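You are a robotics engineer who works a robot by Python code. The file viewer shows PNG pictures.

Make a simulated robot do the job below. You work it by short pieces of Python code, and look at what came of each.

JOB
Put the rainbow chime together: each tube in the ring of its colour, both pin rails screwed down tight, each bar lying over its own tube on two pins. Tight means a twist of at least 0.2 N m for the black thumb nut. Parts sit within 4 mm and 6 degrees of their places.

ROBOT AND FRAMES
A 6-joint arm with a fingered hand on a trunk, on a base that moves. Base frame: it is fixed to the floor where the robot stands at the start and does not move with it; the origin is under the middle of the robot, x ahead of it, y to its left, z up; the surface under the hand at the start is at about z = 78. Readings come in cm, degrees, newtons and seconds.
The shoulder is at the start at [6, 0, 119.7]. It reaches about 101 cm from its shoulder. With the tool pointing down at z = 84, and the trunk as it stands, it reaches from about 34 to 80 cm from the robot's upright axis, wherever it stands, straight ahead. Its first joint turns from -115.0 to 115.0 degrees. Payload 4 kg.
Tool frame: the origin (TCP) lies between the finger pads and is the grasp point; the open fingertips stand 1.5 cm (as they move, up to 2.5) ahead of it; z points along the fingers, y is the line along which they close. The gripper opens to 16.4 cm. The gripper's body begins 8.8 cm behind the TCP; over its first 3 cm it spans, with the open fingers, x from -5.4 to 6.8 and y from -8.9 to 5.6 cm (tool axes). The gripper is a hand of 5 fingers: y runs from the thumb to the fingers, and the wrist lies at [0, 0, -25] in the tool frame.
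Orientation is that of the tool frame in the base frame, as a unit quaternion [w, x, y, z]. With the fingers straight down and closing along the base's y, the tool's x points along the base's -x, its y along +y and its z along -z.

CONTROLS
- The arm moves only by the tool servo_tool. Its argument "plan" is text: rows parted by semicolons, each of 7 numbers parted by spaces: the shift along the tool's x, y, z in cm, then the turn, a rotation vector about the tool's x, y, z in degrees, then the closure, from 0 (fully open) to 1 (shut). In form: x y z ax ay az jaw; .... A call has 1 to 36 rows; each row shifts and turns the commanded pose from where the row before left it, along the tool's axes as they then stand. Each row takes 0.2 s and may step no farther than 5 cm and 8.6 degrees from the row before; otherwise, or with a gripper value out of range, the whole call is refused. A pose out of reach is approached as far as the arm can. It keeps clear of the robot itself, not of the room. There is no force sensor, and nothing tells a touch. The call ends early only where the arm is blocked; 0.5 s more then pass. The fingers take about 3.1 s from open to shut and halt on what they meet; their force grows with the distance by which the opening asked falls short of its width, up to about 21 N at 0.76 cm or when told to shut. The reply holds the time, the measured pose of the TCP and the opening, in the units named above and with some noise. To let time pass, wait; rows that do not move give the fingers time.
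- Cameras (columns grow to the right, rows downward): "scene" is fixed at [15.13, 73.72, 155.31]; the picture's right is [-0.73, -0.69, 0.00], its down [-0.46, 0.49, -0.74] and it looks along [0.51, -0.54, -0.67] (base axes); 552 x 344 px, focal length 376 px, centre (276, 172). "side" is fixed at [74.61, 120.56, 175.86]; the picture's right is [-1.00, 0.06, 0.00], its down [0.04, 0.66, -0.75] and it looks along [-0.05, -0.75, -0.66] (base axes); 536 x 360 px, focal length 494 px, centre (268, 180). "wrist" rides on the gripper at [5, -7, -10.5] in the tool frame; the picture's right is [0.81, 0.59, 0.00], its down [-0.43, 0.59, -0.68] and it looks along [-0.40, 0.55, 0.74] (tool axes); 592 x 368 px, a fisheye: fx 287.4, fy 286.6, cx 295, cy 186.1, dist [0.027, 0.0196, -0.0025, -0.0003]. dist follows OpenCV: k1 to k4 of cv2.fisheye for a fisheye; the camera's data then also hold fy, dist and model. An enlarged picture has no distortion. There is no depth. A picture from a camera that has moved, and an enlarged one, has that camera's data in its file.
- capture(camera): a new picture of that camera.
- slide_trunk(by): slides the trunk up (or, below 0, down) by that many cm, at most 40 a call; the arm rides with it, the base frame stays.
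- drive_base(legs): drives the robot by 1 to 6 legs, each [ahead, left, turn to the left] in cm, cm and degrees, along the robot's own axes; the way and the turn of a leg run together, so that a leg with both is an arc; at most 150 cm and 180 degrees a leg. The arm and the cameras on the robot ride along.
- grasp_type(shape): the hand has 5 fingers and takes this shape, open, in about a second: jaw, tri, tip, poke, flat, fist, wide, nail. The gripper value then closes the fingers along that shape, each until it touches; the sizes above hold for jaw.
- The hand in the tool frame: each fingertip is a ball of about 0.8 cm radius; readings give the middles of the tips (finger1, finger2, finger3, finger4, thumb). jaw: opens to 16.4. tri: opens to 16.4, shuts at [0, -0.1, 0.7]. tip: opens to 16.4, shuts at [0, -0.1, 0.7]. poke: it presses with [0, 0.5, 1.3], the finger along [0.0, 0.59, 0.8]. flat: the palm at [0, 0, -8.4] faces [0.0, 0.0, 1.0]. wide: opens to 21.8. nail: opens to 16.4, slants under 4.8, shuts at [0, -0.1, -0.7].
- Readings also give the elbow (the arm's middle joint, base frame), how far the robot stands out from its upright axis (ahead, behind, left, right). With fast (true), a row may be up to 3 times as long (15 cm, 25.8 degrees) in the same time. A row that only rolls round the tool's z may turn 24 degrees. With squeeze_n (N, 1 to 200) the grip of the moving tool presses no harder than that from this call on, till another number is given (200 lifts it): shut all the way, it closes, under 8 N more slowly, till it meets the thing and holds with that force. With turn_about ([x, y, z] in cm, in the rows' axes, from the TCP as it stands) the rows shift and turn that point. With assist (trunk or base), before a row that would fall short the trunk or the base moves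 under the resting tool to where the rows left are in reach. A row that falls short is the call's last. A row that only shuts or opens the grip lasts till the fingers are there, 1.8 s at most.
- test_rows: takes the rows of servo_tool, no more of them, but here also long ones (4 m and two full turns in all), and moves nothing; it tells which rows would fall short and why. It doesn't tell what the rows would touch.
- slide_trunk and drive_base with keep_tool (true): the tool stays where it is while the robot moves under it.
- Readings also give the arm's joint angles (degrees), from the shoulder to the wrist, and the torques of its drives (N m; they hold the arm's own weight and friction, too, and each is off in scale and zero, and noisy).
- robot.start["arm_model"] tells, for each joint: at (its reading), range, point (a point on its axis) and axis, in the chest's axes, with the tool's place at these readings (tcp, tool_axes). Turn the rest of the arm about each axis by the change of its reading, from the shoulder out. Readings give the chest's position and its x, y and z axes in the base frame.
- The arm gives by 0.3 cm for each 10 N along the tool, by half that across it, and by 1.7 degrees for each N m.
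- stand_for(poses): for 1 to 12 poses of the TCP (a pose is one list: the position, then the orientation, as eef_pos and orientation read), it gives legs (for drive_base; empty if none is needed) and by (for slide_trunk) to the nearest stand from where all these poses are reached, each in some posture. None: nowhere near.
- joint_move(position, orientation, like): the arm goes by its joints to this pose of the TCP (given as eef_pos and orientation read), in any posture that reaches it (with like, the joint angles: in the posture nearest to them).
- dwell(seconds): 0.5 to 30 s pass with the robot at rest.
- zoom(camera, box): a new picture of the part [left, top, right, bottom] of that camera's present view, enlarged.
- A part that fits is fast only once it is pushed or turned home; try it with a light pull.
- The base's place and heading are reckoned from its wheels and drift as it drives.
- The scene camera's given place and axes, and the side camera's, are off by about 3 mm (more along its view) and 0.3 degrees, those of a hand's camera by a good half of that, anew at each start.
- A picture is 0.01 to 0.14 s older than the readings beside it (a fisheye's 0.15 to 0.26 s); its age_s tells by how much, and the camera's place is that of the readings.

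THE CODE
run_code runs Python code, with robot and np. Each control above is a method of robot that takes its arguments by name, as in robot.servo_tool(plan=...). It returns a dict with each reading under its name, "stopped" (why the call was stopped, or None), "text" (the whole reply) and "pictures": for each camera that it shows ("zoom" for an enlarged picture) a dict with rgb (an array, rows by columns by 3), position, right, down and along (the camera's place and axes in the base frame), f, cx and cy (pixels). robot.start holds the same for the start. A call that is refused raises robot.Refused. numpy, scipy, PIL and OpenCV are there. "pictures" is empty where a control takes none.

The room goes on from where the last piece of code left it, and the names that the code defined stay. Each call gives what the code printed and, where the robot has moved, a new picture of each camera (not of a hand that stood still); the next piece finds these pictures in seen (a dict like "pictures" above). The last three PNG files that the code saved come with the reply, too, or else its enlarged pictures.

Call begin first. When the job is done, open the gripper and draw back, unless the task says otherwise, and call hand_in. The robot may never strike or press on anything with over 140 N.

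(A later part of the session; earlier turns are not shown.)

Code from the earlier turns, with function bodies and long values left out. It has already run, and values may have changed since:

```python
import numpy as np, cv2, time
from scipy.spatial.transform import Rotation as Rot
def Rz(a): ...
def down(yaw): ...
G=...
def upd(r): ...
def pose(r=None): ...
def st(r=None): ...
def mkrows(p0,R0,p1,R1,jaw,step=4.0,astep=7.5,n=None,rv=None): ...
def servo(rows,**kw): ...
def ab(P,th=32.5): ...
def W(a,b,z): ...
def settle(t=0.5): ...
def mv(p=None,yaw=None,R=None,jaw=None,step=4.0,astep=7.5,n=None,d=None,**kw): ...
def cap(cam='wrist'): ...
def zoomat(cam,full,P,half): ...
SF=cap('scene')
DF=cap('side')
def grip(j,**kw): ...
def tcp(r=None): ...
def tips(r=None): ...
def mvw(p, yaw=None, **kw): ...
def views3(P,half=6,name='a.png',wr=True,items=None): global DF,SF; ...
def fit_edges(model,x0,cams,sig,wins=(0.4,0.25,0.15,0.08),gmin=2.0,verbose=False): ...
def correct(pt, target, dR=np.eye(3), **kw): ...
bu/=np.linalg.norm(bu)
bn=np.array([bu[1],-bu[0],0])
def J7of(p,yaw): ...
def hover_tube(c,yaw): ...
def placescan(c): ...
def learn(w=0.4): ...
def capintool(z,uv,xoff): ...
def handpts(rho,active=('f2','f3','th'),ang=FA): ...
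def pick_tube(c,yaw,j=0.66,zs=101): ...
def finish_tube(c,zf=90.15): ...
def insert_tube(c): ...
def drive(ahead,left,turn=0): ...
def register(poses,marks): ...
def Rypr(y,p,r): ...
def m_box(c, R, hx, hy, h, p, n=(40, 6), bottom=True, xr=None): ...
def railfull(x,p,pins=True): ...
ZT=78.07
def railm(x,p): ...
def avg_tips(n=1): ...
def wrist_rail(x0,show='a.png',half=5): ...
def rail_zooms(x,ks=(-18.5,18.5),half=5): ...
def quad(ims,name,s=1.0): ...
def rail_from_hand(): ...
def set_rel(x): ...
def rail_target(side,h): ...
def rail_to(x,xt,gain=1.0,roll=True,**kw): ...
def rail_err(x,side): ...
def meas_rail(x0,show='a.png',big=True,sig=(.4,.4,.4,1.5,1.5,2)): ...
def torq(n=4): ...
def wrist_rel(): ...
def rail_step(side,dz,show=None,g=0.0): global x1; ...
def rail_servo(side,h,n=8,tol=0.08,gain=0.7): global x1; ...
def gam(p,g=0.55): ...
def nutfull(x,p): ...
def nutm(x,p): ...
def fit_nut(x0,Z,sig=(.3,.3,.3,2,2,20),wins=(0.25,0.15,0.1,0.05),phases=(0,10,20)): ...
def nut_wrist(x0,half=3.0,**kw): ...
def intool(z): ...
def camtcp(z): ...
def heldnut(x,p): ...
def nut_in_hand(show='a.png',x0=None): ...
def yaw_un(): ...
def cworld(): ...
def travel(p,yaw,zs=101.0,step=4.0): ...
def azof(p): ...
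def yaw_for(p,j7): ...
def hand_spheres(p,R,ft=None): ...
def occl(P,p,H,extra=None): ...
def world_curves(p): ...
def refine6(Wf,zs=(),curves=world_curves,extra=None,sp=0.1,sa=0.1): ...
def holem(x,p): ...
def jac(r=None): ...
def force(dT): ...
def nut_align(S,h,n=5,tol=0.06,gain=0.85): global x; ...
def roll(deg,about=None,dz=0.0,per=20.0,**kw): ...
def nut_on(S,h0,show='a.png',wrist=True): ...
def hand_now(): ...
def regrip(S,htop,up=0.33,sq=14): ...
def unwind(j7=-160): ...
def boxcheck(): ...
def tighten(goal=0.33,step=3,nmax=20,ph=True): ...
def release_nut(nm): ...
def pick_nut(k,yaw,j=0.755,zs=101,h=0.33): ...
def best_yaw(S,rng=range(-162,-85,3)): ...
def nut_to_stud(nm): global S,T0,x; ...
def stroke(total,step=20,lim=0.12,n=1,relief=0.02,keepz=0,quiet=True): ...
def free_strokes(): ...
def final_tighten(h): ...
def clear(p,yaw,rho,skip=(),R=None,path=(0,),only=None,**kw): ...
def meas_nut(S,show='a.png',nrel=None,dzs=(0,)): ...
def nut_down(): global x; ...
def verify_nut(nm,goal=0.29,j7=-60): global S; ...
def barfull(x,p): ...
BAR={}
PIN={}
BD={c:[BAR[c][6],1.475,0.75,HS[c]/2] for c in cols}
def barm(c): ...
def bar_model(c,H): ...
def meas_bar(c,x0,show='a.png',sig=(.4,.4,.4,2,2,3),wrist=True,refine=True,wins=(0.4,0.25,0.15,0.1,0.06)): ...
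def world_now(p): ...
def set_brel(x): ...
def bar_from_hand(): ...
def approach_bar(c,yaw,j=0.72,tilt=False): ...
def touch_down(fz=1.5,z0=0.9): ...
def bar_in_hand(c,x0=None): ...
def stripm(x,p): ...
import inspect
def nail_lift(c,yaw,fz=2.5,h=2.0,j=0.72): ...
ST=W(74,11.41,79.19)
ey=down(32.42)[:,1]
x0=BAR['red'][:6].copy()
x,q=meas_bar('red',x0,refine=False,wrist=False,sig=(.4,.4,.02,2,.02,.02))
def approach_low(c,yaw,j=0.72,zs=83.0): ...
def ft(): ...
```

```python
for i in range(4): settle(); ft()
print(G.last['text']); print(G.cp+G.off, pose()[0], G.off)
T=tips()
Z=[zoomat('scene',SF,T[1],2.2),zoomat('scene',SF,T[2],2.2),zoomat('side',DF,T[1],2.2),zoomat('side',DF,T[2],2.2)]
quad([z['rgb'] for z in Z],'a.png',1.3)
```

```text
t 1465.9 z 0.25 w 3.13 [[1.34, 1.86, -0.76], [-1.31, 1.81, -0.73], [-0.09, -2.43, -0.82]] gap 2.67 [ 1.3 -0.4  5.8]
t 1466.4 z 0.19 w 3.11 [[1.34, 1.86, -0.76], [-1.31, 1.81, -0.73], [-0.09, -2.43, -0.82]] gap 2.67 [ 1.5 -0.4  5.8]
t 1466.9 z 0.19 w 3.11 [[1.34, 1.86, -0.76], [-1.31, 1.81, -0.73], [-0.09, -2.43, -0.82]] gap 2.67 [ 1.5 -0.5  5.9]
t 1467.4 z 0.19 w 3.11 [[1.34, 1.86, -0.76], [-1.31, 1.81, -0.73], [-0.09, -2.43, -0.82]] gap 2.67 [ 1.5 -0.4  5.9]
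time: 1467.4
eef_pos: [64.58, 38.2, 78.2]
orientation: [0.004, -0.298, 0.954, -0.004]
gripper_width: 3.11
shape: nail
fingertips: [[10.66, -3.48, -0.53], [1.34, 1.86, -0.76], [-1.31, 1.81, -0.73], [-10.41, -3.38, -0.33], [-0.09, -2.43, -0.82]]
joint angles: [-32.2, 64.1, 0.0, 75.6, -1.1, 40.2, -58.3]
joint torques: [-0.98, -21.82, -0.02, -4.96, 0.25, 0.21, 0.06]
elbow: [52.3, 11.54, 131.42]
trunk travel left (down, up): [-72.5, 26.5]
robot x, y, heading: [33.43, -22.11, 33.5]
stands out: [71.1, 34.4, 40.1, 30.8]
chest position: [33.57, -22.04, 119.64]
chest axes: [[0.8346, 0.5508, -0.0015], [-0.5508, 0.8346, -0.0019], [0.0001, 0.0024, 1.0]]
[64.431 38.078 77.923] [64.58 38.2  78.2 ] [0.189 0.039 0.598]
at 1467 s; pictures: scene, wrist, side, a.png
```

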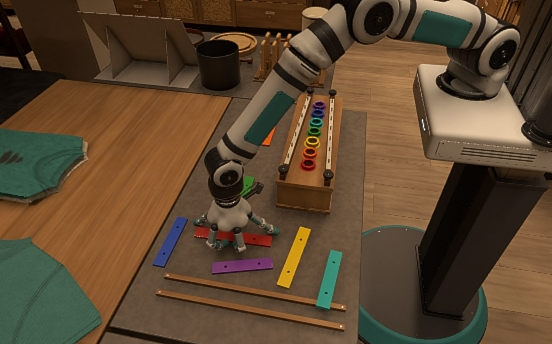

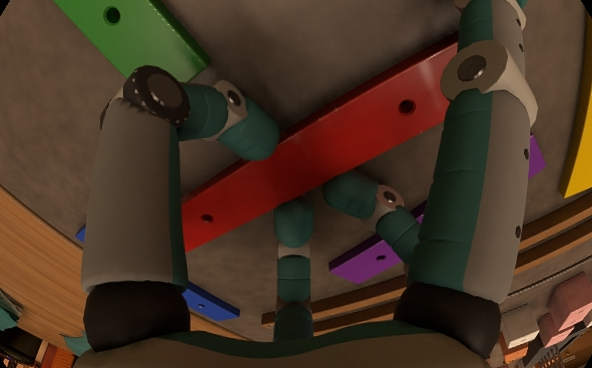

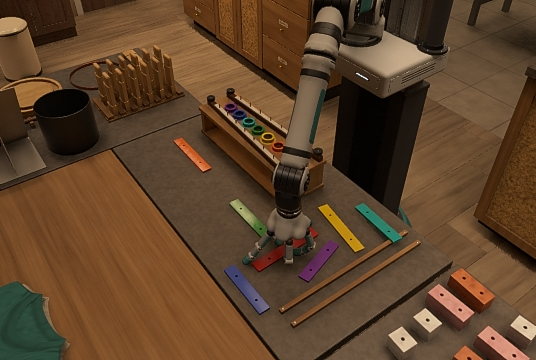

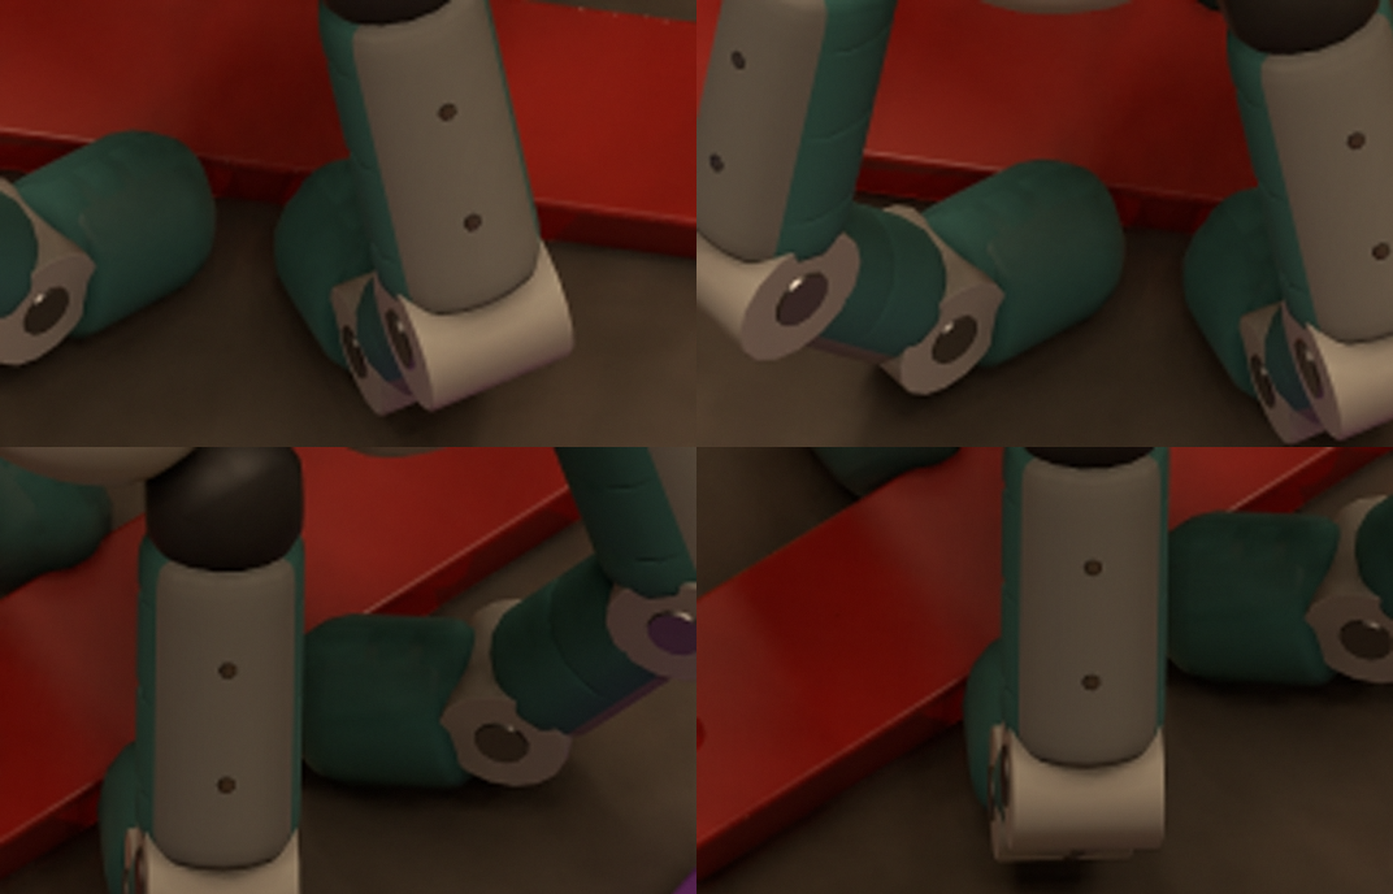

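```python
x0=BAR['red'][:6].copy()
x,q=meas_bar('red',x0,refine=False,wrist=True,sig=(.4,.4,.4,2,2,8)); print(x0,x,q); set_brel(x); print(G.b_c)
mv(d=(0,0,0.6),step=0.6); ft(); print(G.last['fingertips'])
x,q=meas_bar('red',bar_from_hand(),refine=False,wrist=True,sig=(.4,.4,.4,2,2,8),show='b.png'); print(x,q); set_brel(x); print(G.b_c)
settle(); ft()
```

```text
[64.636 37.982 78.825 35.248  0.     0.   ] [64.686 38.085 79.044 34.872 -0.418 -1.551] [35, 87, 113, 34, 111]
[ 0.078 -0.269 -0.748]
t 1467.9 z 0.43 w 3.09 [[1.34, 1.86, -0.76], [-1.31, 1.81, -0.73], [0.04, -2.48, -0.65]] gap 2.71 [0.8 0.1 1.7]
[[10.36, -3.38, -0.3], [1.34, 1.86, -0.76], [-1.31, 1.81, -0.73], [-10.11, -3.26, -0.18], [0.04, -2.48, -0.65]]
[64.557 38.081 79.319 34.572 -1.058 -1.502] [48, 105, 116, 26, 110]
[ 0.086 -0.27  -0.741]
t 1468.4 z 0.45 w 3.08 [[1.34, 1.86, -0.76], [-1.31, 1.81, -0.73], [0.04, -2.48, -0.65]] gap 2.71 [1.  0.3 1.3]
at 1468 s; pictures: scene, wrist, side, a.png, b.png
```

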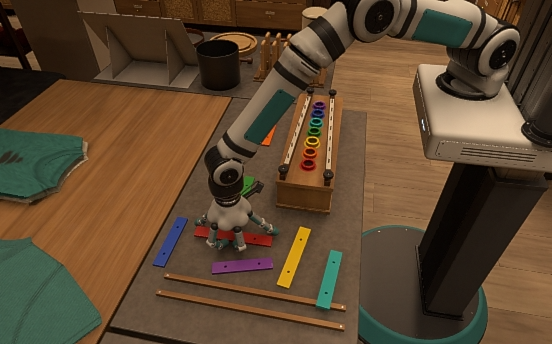

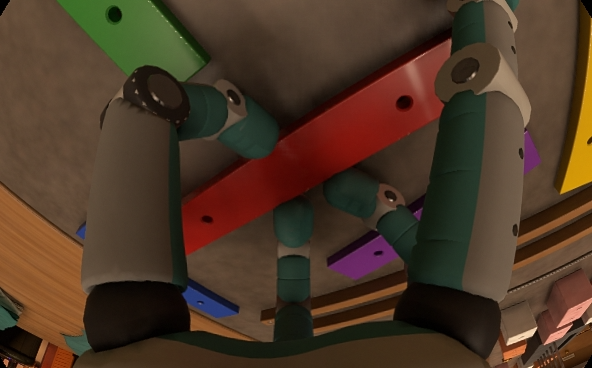

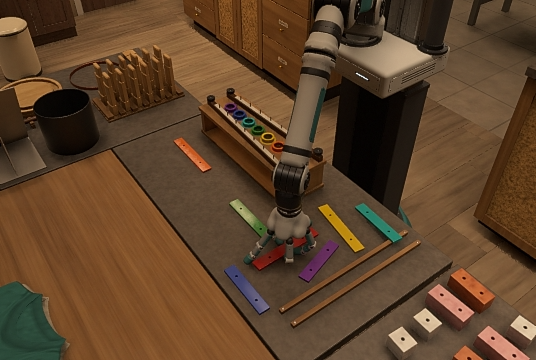

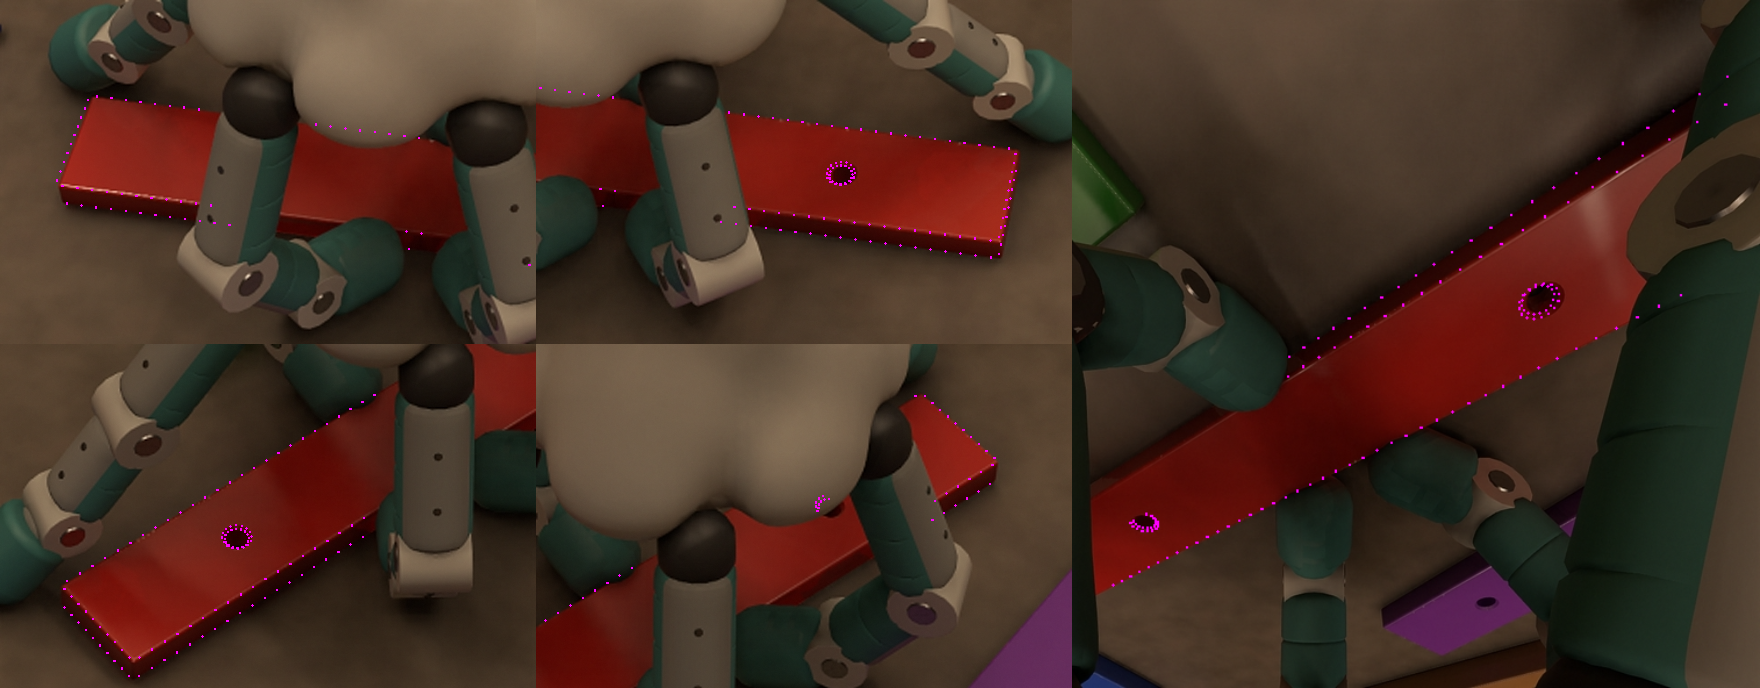

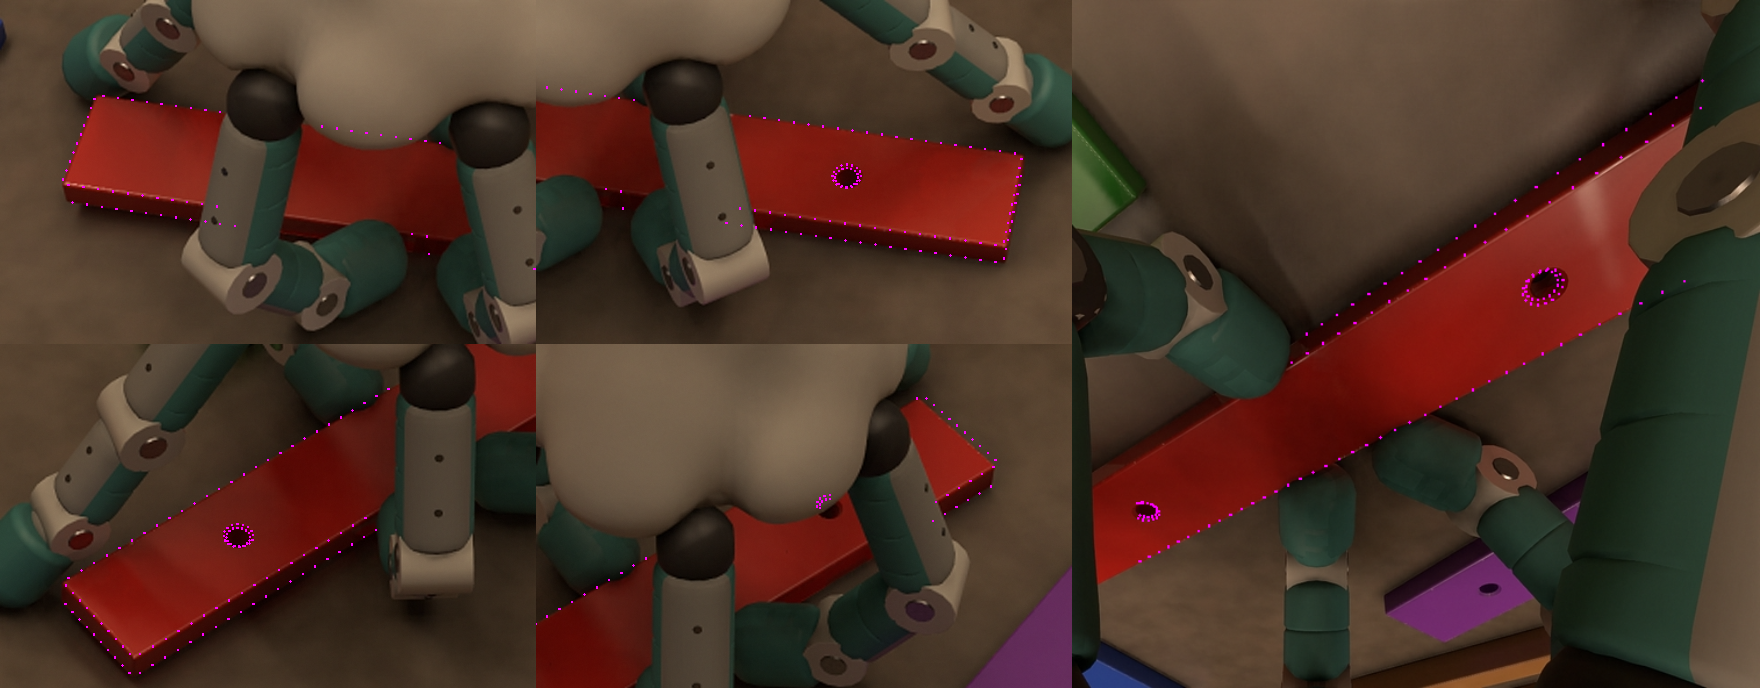

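```python
mv(d=(0,0,1.9),step=0.7); ft()
assert G.last['gripper_width']>2.85
mvw([*(ST+0.27*ey)[:2],ZT+2.3],yaw=32.42+0.6,step=2.0); ft()
mvw([*(ST+0.27*ey)[:2],79.19+0.5],step=0.5); ft()
x0=bar_from_hand(); x,q=meas_bar('red',x0,refine=False,sig=(.4,.4,.4,2,2,8)); print(x0,x,q,ab(x[:3])); set_brel(x); print(G.b_c); st(); print(G.last['fingertips'])
```

```text
t 1469.6 z 2.33 w 3.08 [[1.37, 1.8, -0.76], [-1.31, 1.81, -0.73], [0.04, -2.48, -0.65]] gap 2.69 [ 0.5 -0.1 -2.2]
t 1471.8 z 2.38 w 3.08 [[1.37, 1.8, -0.76], [-1.31, 1.81, -0.73], [0.04, -2.48, -0.65]] gap 2.69 [-0.1 -0.4 -4.1]
t 1472.5 z 1.48 w 3.01 [[1.41, 1.78, -0.73], [-1.31, 1.81, -0.73], [0.01, -2.41, -0.72]] gap 2.60 [-0.2 -0.5 -4. ]
[56.427 49.362 80.288 32.635 -0.642 -0.946] [56.366 49.439 80.166 33.158 -2.459 -4.645] [30, 105, 94, 16, 94] [74.102 11.411]
[ 0.135 -0.281 -0.591]
t 1472.5 pos [56.36 49.52 79.49] yaw 32.77 tilt 0.11 w 3.01 J [-41.9, 75.3, 0.0, 49.7, 0.2, 54.7, -47.5] T [0.0, -29.0, -0.15, -8.09, -0.05, -0.01, 0.04] 
[[10.2, -3.36, -0.19], [1.41, 1.78, -0.73], [-1.31, 1.81, -0.73], [-9.7, -3.2, 0.23], [0.01, -2.41, -0.72]]
at 1472 s; pictures: scene, wrist, side, a.png
```

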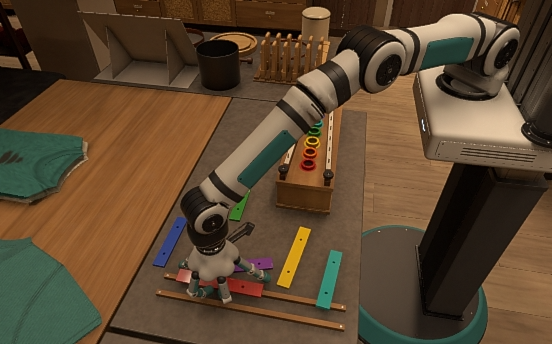

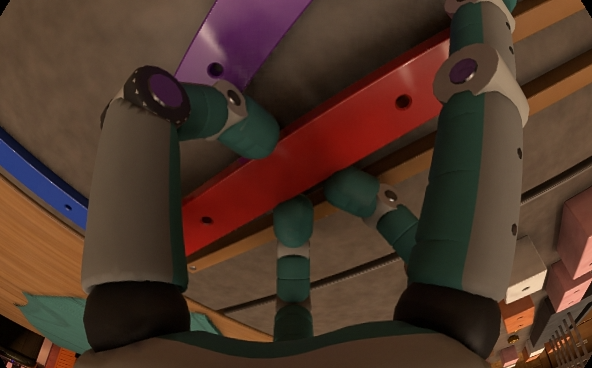

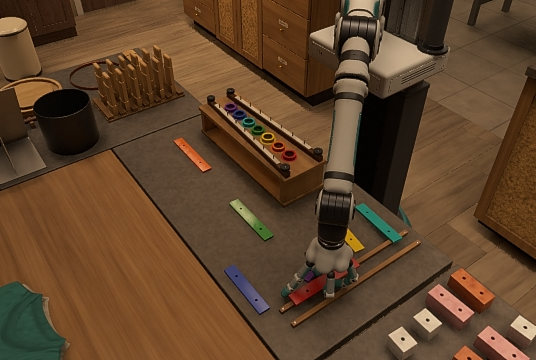

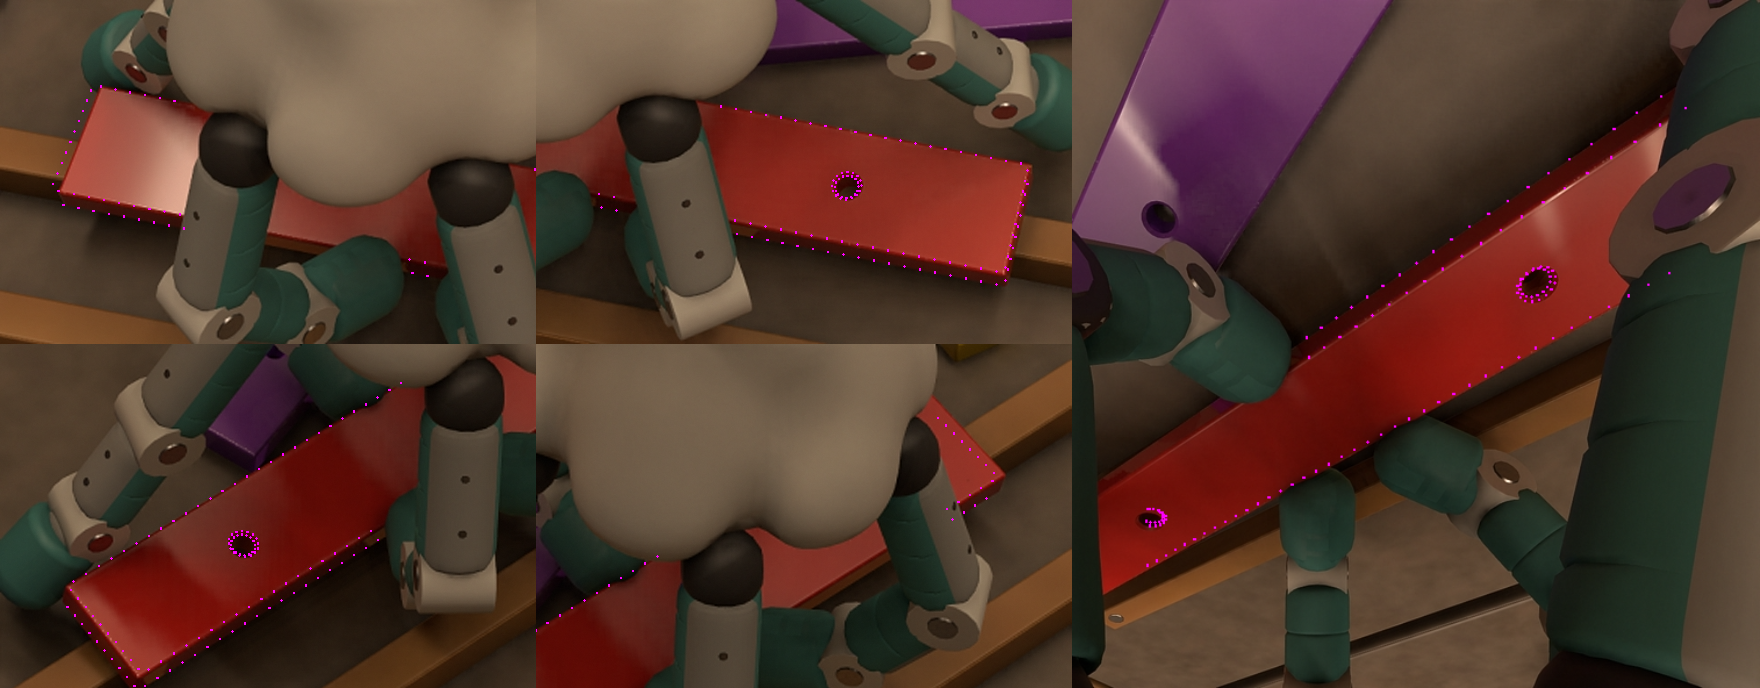

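```python
mv(d=(0,0,-0.22)); ft(); grip(0.72); ft(); mv(d=(0,0,3.0),step=1.0)
x0=np.array([*ST[:2],79.19+0.76,32.6,0,0]); x,q=meas_bar('red',x0,refine=False,sig=(.4,.4,.2,2,1,4)); print(x,q,ab(x[:3]))
```

```text
t 1472.8 z 1.45 w 3.02 [[1.41, 1.78, -0.73], [-1.24, 1.71, -0.82], [0.01, -2.41, -0.72]] gap 2.56 [-0.6 -0.4 -1.2]
t 1474.3 z 1.28 w 4.71 [[1.83, 2.51, -0.72], [-1.76, 2.5, -0.67], [0.01, -3.1, -0.81]] gap 4.01 [-0.  -0.1 -3.5]
[56.385 49.329 79.961 32.118 -0.114  0.388] [45, 115, 126, 22, 88] [74.059 11.308]
at 1475 s; pictures: scene, wrist, side, a.png
```

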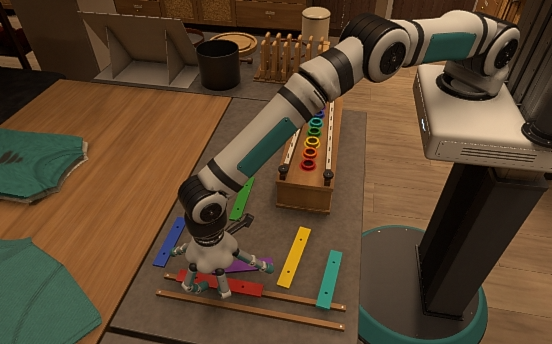

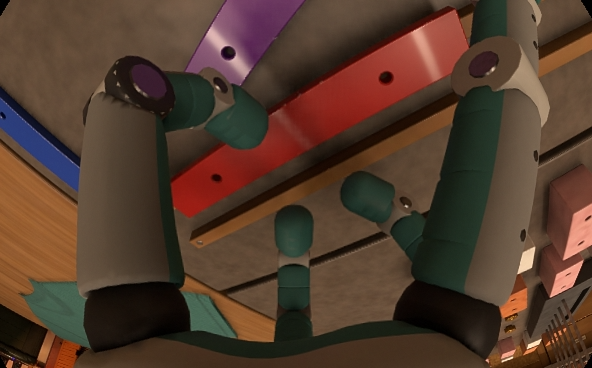

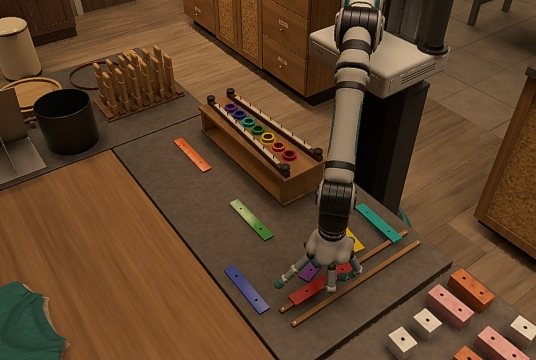

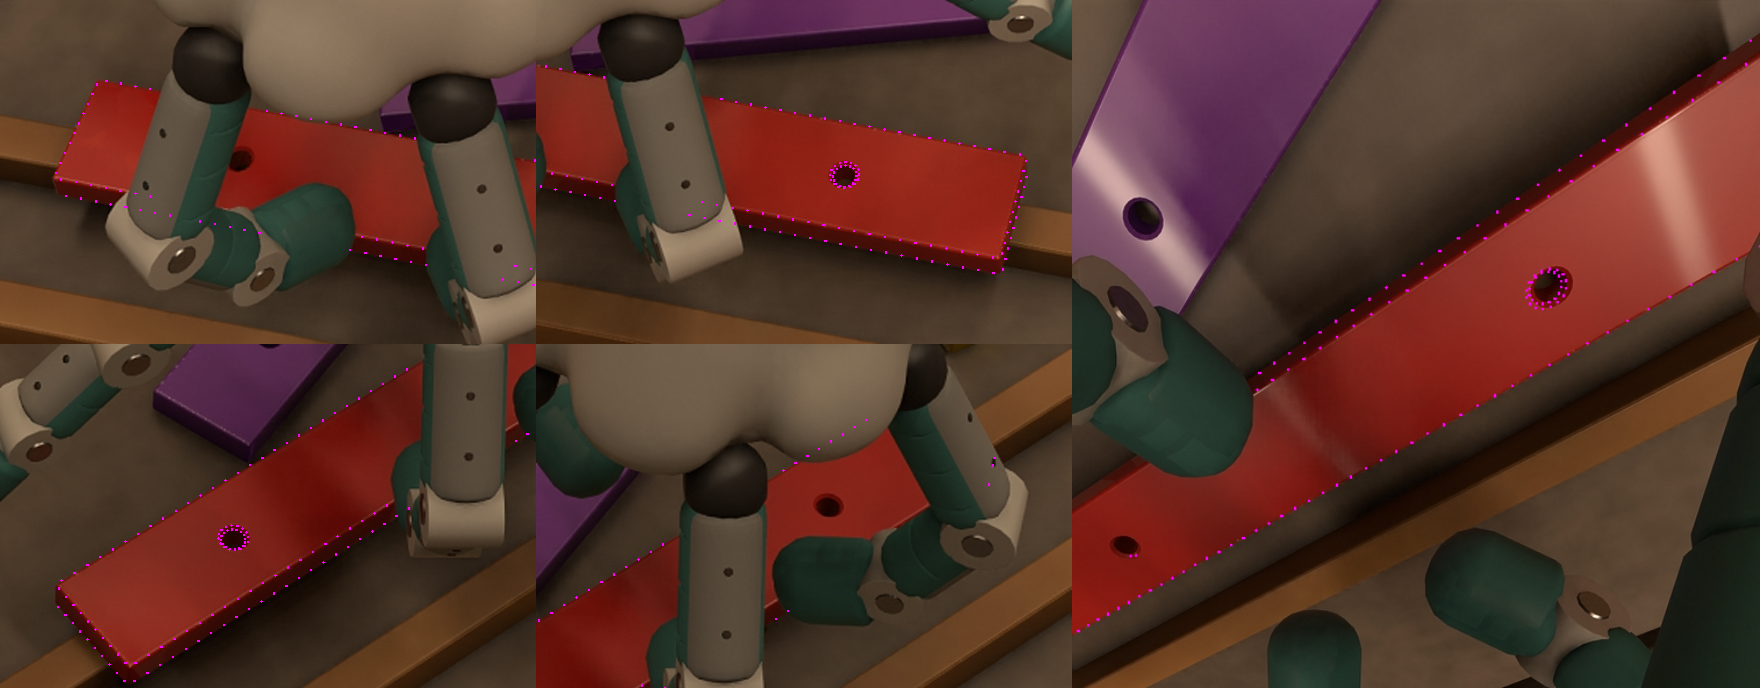

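```python
BAR['red'][:6]=[*x[:3],x[3],0,0]
def shape(s,zs=ZT+9.0,j=0.72):
    c=cworld()
    if c[2]<zs: mv(d=(0,0,zs-c[2]),step=2.0)
    grip(0.0); upd(robot.grasp_type(shape=s)); G.jaw=0.0
    servo([[0,0,0,0,0,0,j]],squeeze_n=200); settle(); print(s,G.last['gripper_width'],G.last['fingertips'])
shape('tri')
def tri_down(c,yaw,hb=0.33,j=0.72):
    x=BAR[c][:6].copy(); ey=down(yaw)[:,1]; P=x[:3]+0.25*ey
    travel(P+[0,0,3.4],yaw,zs=84); settle(); learn(0.5)
    Wf=cap(); zw=zoomat('wrist',Wf,x[:3]+2*down(yaw)[:,0],6); p,R=camtcp(Wf)
    xx,q=fit_edges(bar_model(c,hand_spheres(p,R)),x,[zw],(.3,.3,.02,.3,.02,.02),(0.3,0.2,0.1,0.06)); print('seen-expected',xx-x,q)
    assert np.linalg.norm(xx[:2]-x[:2])<0.45
    G.gp=(xx[:3]+x[:3])/2+0.25*ey; G.gp[2]=x[2]-0.76+hb+0.7
    mvw(G.gp+[0,0,1.0],step=0.7); G.T0=torq(2); mvw(G.gp,step=0.5); settle(); ft()
    print('tips z over bar bottom',tips()[[1,2,4],2]-(x[2]-0.76),'y',((tips()-x[:3])@ey)[[1,2,4]])
tri_down('red',32.1)
x,q=meas_bar('red',BAR['red'][:6],refine=False,sig=(.4,.4,.2,2,1,4)); print(x,q); set_brel(x); print(G.b_c)
```

```text
tri 4.78 [[11.2, -3.69, -1.04], [1.82, 2.51, 0.65], [-1.82, 2.49, 0.58], [-11.3, -3.69, -1.11], [0.03, -3.07, 0.53]]
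seen-expected [ 0.09  -0.037  0.055 -0.04  -0.002 -0.004] [(140, 304)]
t 1488.5 z 2.13 w 4.78 [[1.82, 2.51, 0.65], [-1.82, 2.49, 0.58], [0.03, -3.07, 0.53]] gap 3.97 [-0.  -0.1  0.1]
tips z over bar bottom [0.349 0.421 0.459] y [ 2.806  2.773 -2.78 ]
[56.389 49.357 79.996 32.126  0.011  0.136] [44, 115, 123, 40, 138]
[ 0.075 -0.197  0.165]
at 1488 s; pictures: scene, wrist, side, a.png
```

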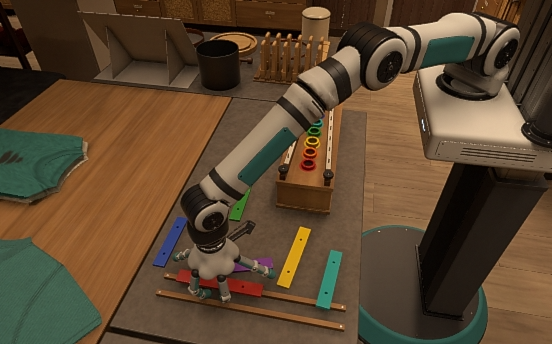

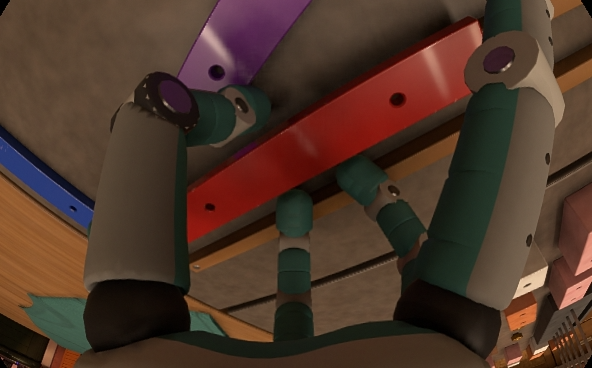

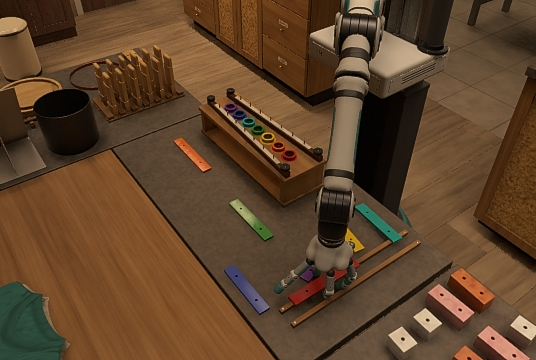

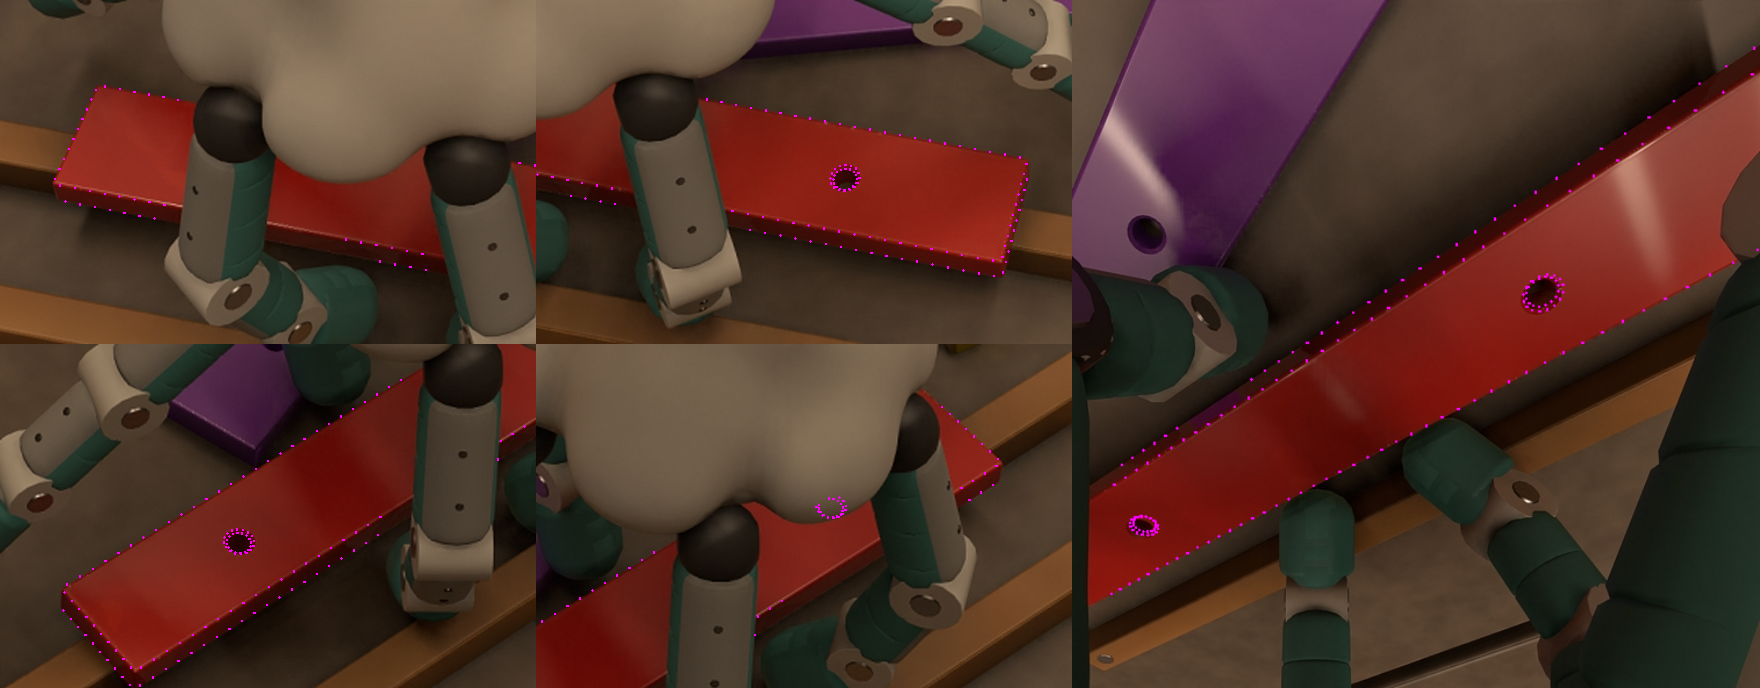

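```python
mv(d=(0,0,-0.1)); settle(); ft()
grip(1.0,squeeze_n=8); ft()
for i in range(3): settle(); ft()
mv(d=(0,0,0.6),step=0.3); ft()
def relm(c,show=None,refine=False):
    x,q=meas_bar(c,bar_from_hand(),refine=refine,sig=(.4,.4,.3,2,2,6),show=show); set_brel(x)
    print('t',G.last['time'],x.round(2),q,'in hand',G.b_c.round(2),Rot.from_matrix(down(0)@G.b_R).as_euler('ZYX',degrees=True).round(1)); return x
relm('red')
for i in range(3): settle(6); ft(); relm('red','a.png')
print(G.last['fingertips'])
```

```text
t 1489.6 z 1.98 w 4.78 [[1.82, 2.51, 0.65], [-1.82, 2.49, 0.58], [0.03, -3.07, 0.53]] gap 3.97 [-0.1 -0.1  0.2]
t 1490.9 z 1.93 w 3.17 [[1.26, 1.88, 0.52], [-1.29, 1.8, 0.61], [0.02, -2.42, 0.6]] gap 2.66 [-0.2 -0.3 -0.2]
t 1491.4 z 1.93 w 3.23 [[1.26, 1.88, 0.52], [-1.29, 1.8, 0.61], [0.02, -2.42, 0.6]] gap 2.66 [-0.1 -0.  -1.5]
t 1491.9 z 1.94 w 3.23 [[1.26, 1.88, 0.52], [-1.29, 1.8, 0.61], [0.02, -2.42, 0.6]] gap 2.66 [ 0.   0.  -1.2]
t 1492.4 z 1.94 w 3.22 [[1.26, 1.88, 0.52], [-1.15, 1.76, 0.51], [0.02, -2.42, 0.6]] gap 2.64 [ 0.   0.  -1.1]
t 1493.1 z 2.50 w 3.21 [[1.24, 1.7, 0.6], [-1.3, 1.7, 0.62], [0.02, -2.42, 0.6]] gap 2.52 [-0.2  0.5 -1.5]
t 1493.1 [56.49 49.41 80.62 31.97  0.09  1.06] [32, 85, 116, 36, 98] in hand [-0.04 -0.23  0.01] [-0.1  0.   1. ]
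t 1499.1 z 2.52 w 3.05 [[1.24, 1.7, 0.6], [-1.3, 1.7, 0.62], [0.05, -2.47, 0.71]] gap 2.57 [-0.1  0.  -1.1]
t 1499.1 [56.52 49.27 80.6  31.55 -0.49  2.9 ] [42, 105, 115, 36, 104] in hand [ 0.03 -0.36  0.05] [-0.5 -0.6  2.8]
t 1505.1 z 2.52 w 3.16 [[1.24, 1.81, 0.54], [-1.3, 1.76, 0.56], [0.01, -2.39, 0.57]] gap 2.58 [-0.1 -0.1 -0.9]
t 1505.1 [56.44 49.37 80.63 32.05 -0.54  0.59] [41, 108, 118, 28, 100] in hand [ 0.04 -0.24  0.02] [ 0.  -0.6  0.5]
t 1511.1 z 2.52 w 3.01 [[1.34, 1.7, 0.65], [-1.27, 1.72, 0.71], [0.01, -2.39, 0.57]] gap 2.50 [ 0.   0.1 -1.2]
t 1511.1 [56.47 49.37 80.6  31.8   0.61  0.17] [42, 104, 117, 36, 103] in hand [ 0.02 -0.26  0.05] [-0.2  0.5  0.1]
[[8.91, -2.89, 0.52], [1.34, 1.7, 0.65], [-1.27, 1.72, 0.71], [-8.83, -2.89, 0.45], [0.01, -2.39, 0.57]]
at 1511 s; pictures: scene, wrist, side, a.png
```

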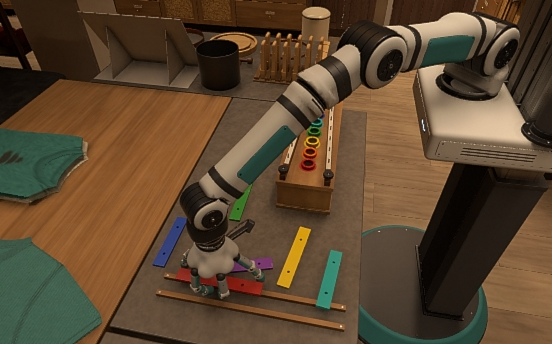

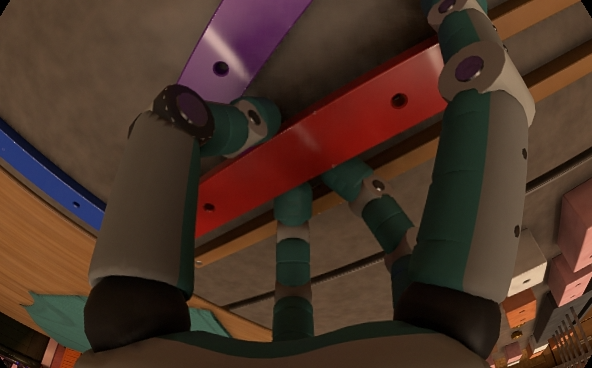

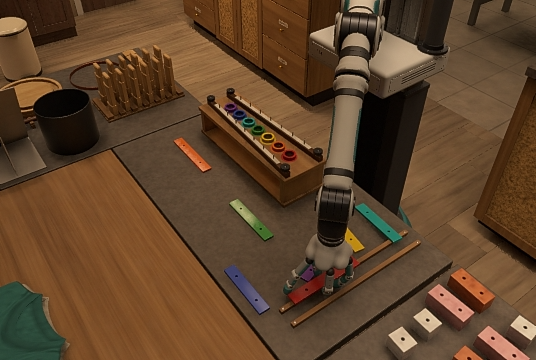

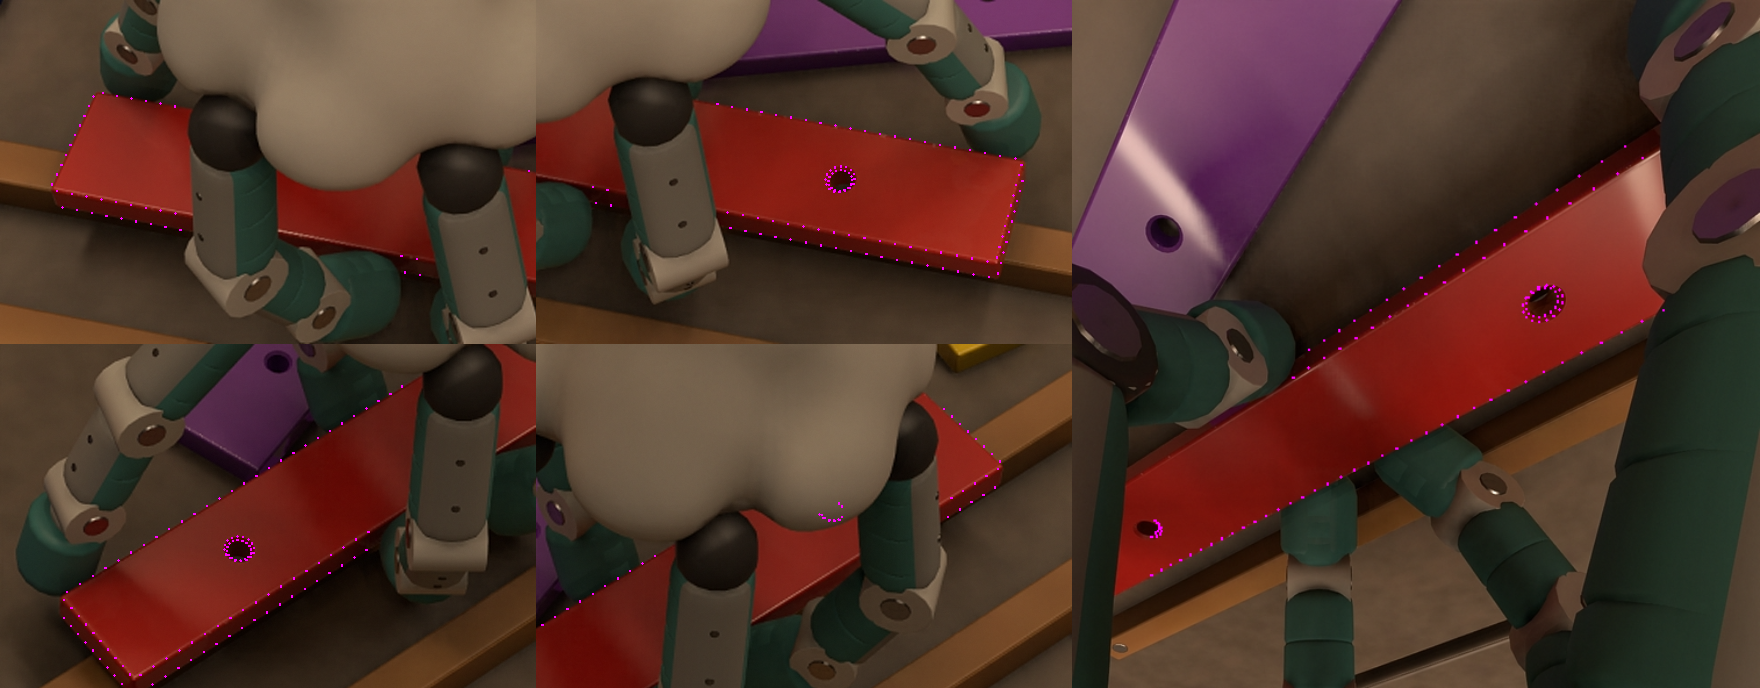

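```python
def bar_target(c,h):
    f,n=np.array(PIN[c]); d=f-n; m=(f+n)/2
    return np.array([m[0],m[1],m[2]+0.76+h]),np.degrees(np.arctan2(d[1],d[0]))
def holes_err(c,x):
    R=Rypr(*x[3:6]); out=[]
    for s,P in zip((1,-1),PIN[c]):
        h=x[:3]+s*BD[c][3]*R[:,0]-0.76*R[:,2]; e=h-P; out.append([e@bn,e@bu,e[2]])
    return np.array(out).round(2)
def bar_to(c,x,h,gain=1.0,level=True,**kw):
    P,yw=bar_target(c,h); dR=Rz(yw)@Rypr(*x[3:6]).T
    rv=Rot.from_matrix(dR).as_rotvec()
    if not level: rv[:2]=0
    dR=Rot.from_rotvec(rv*gain).as_matrix()
    return correct(x[:3],x[:3]+gain*(P-x[:3]),dR,**kw)
def carry(c,h=2.4):
    P,yw=bar_target(c,h); R=down(yw)
    travel(P-R@G.b_c+[0,0,2],yw,zs=97.5,step=2.5); settle(); learn(0.5); ft()
    mvw(P-R@G.b_c,step=0.7); settle(); learn(0.4)
carry('red')
x=relm('red','a.png',refine=True); print(holes_err('red',x)); print(G.last['fingertips'])
```

```text
t 1517.5 z 17.67 w 2.98 [[1.34, 1.7, 0.65], [-1.31, 1.76, 0.6], [-0.03, -2.4, 0.75]] gap 2.53 [-1.  -1.2 25. ]
t 1518.9 [61.92 12.46 93.59 32.58 -0.47  1.03] [94, 97, 117, 53, 119] in hand [ 0.04 -0.34  0.  ] [ 0.1 -0.4  1.2]
[[ 0.04 -0.1   2.34]
 [-0.07 -0.08  2.25]]
[[8.91, -2.89, 0.52], [1.34, 1.7, 0.65], [-1.31, 1.76, 0.6], [-8.83, -2.89, 0.45], [-0.03, -2.4, 0.75]]
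at 1519 s; pictures: scene, wrist, side, a.png
```

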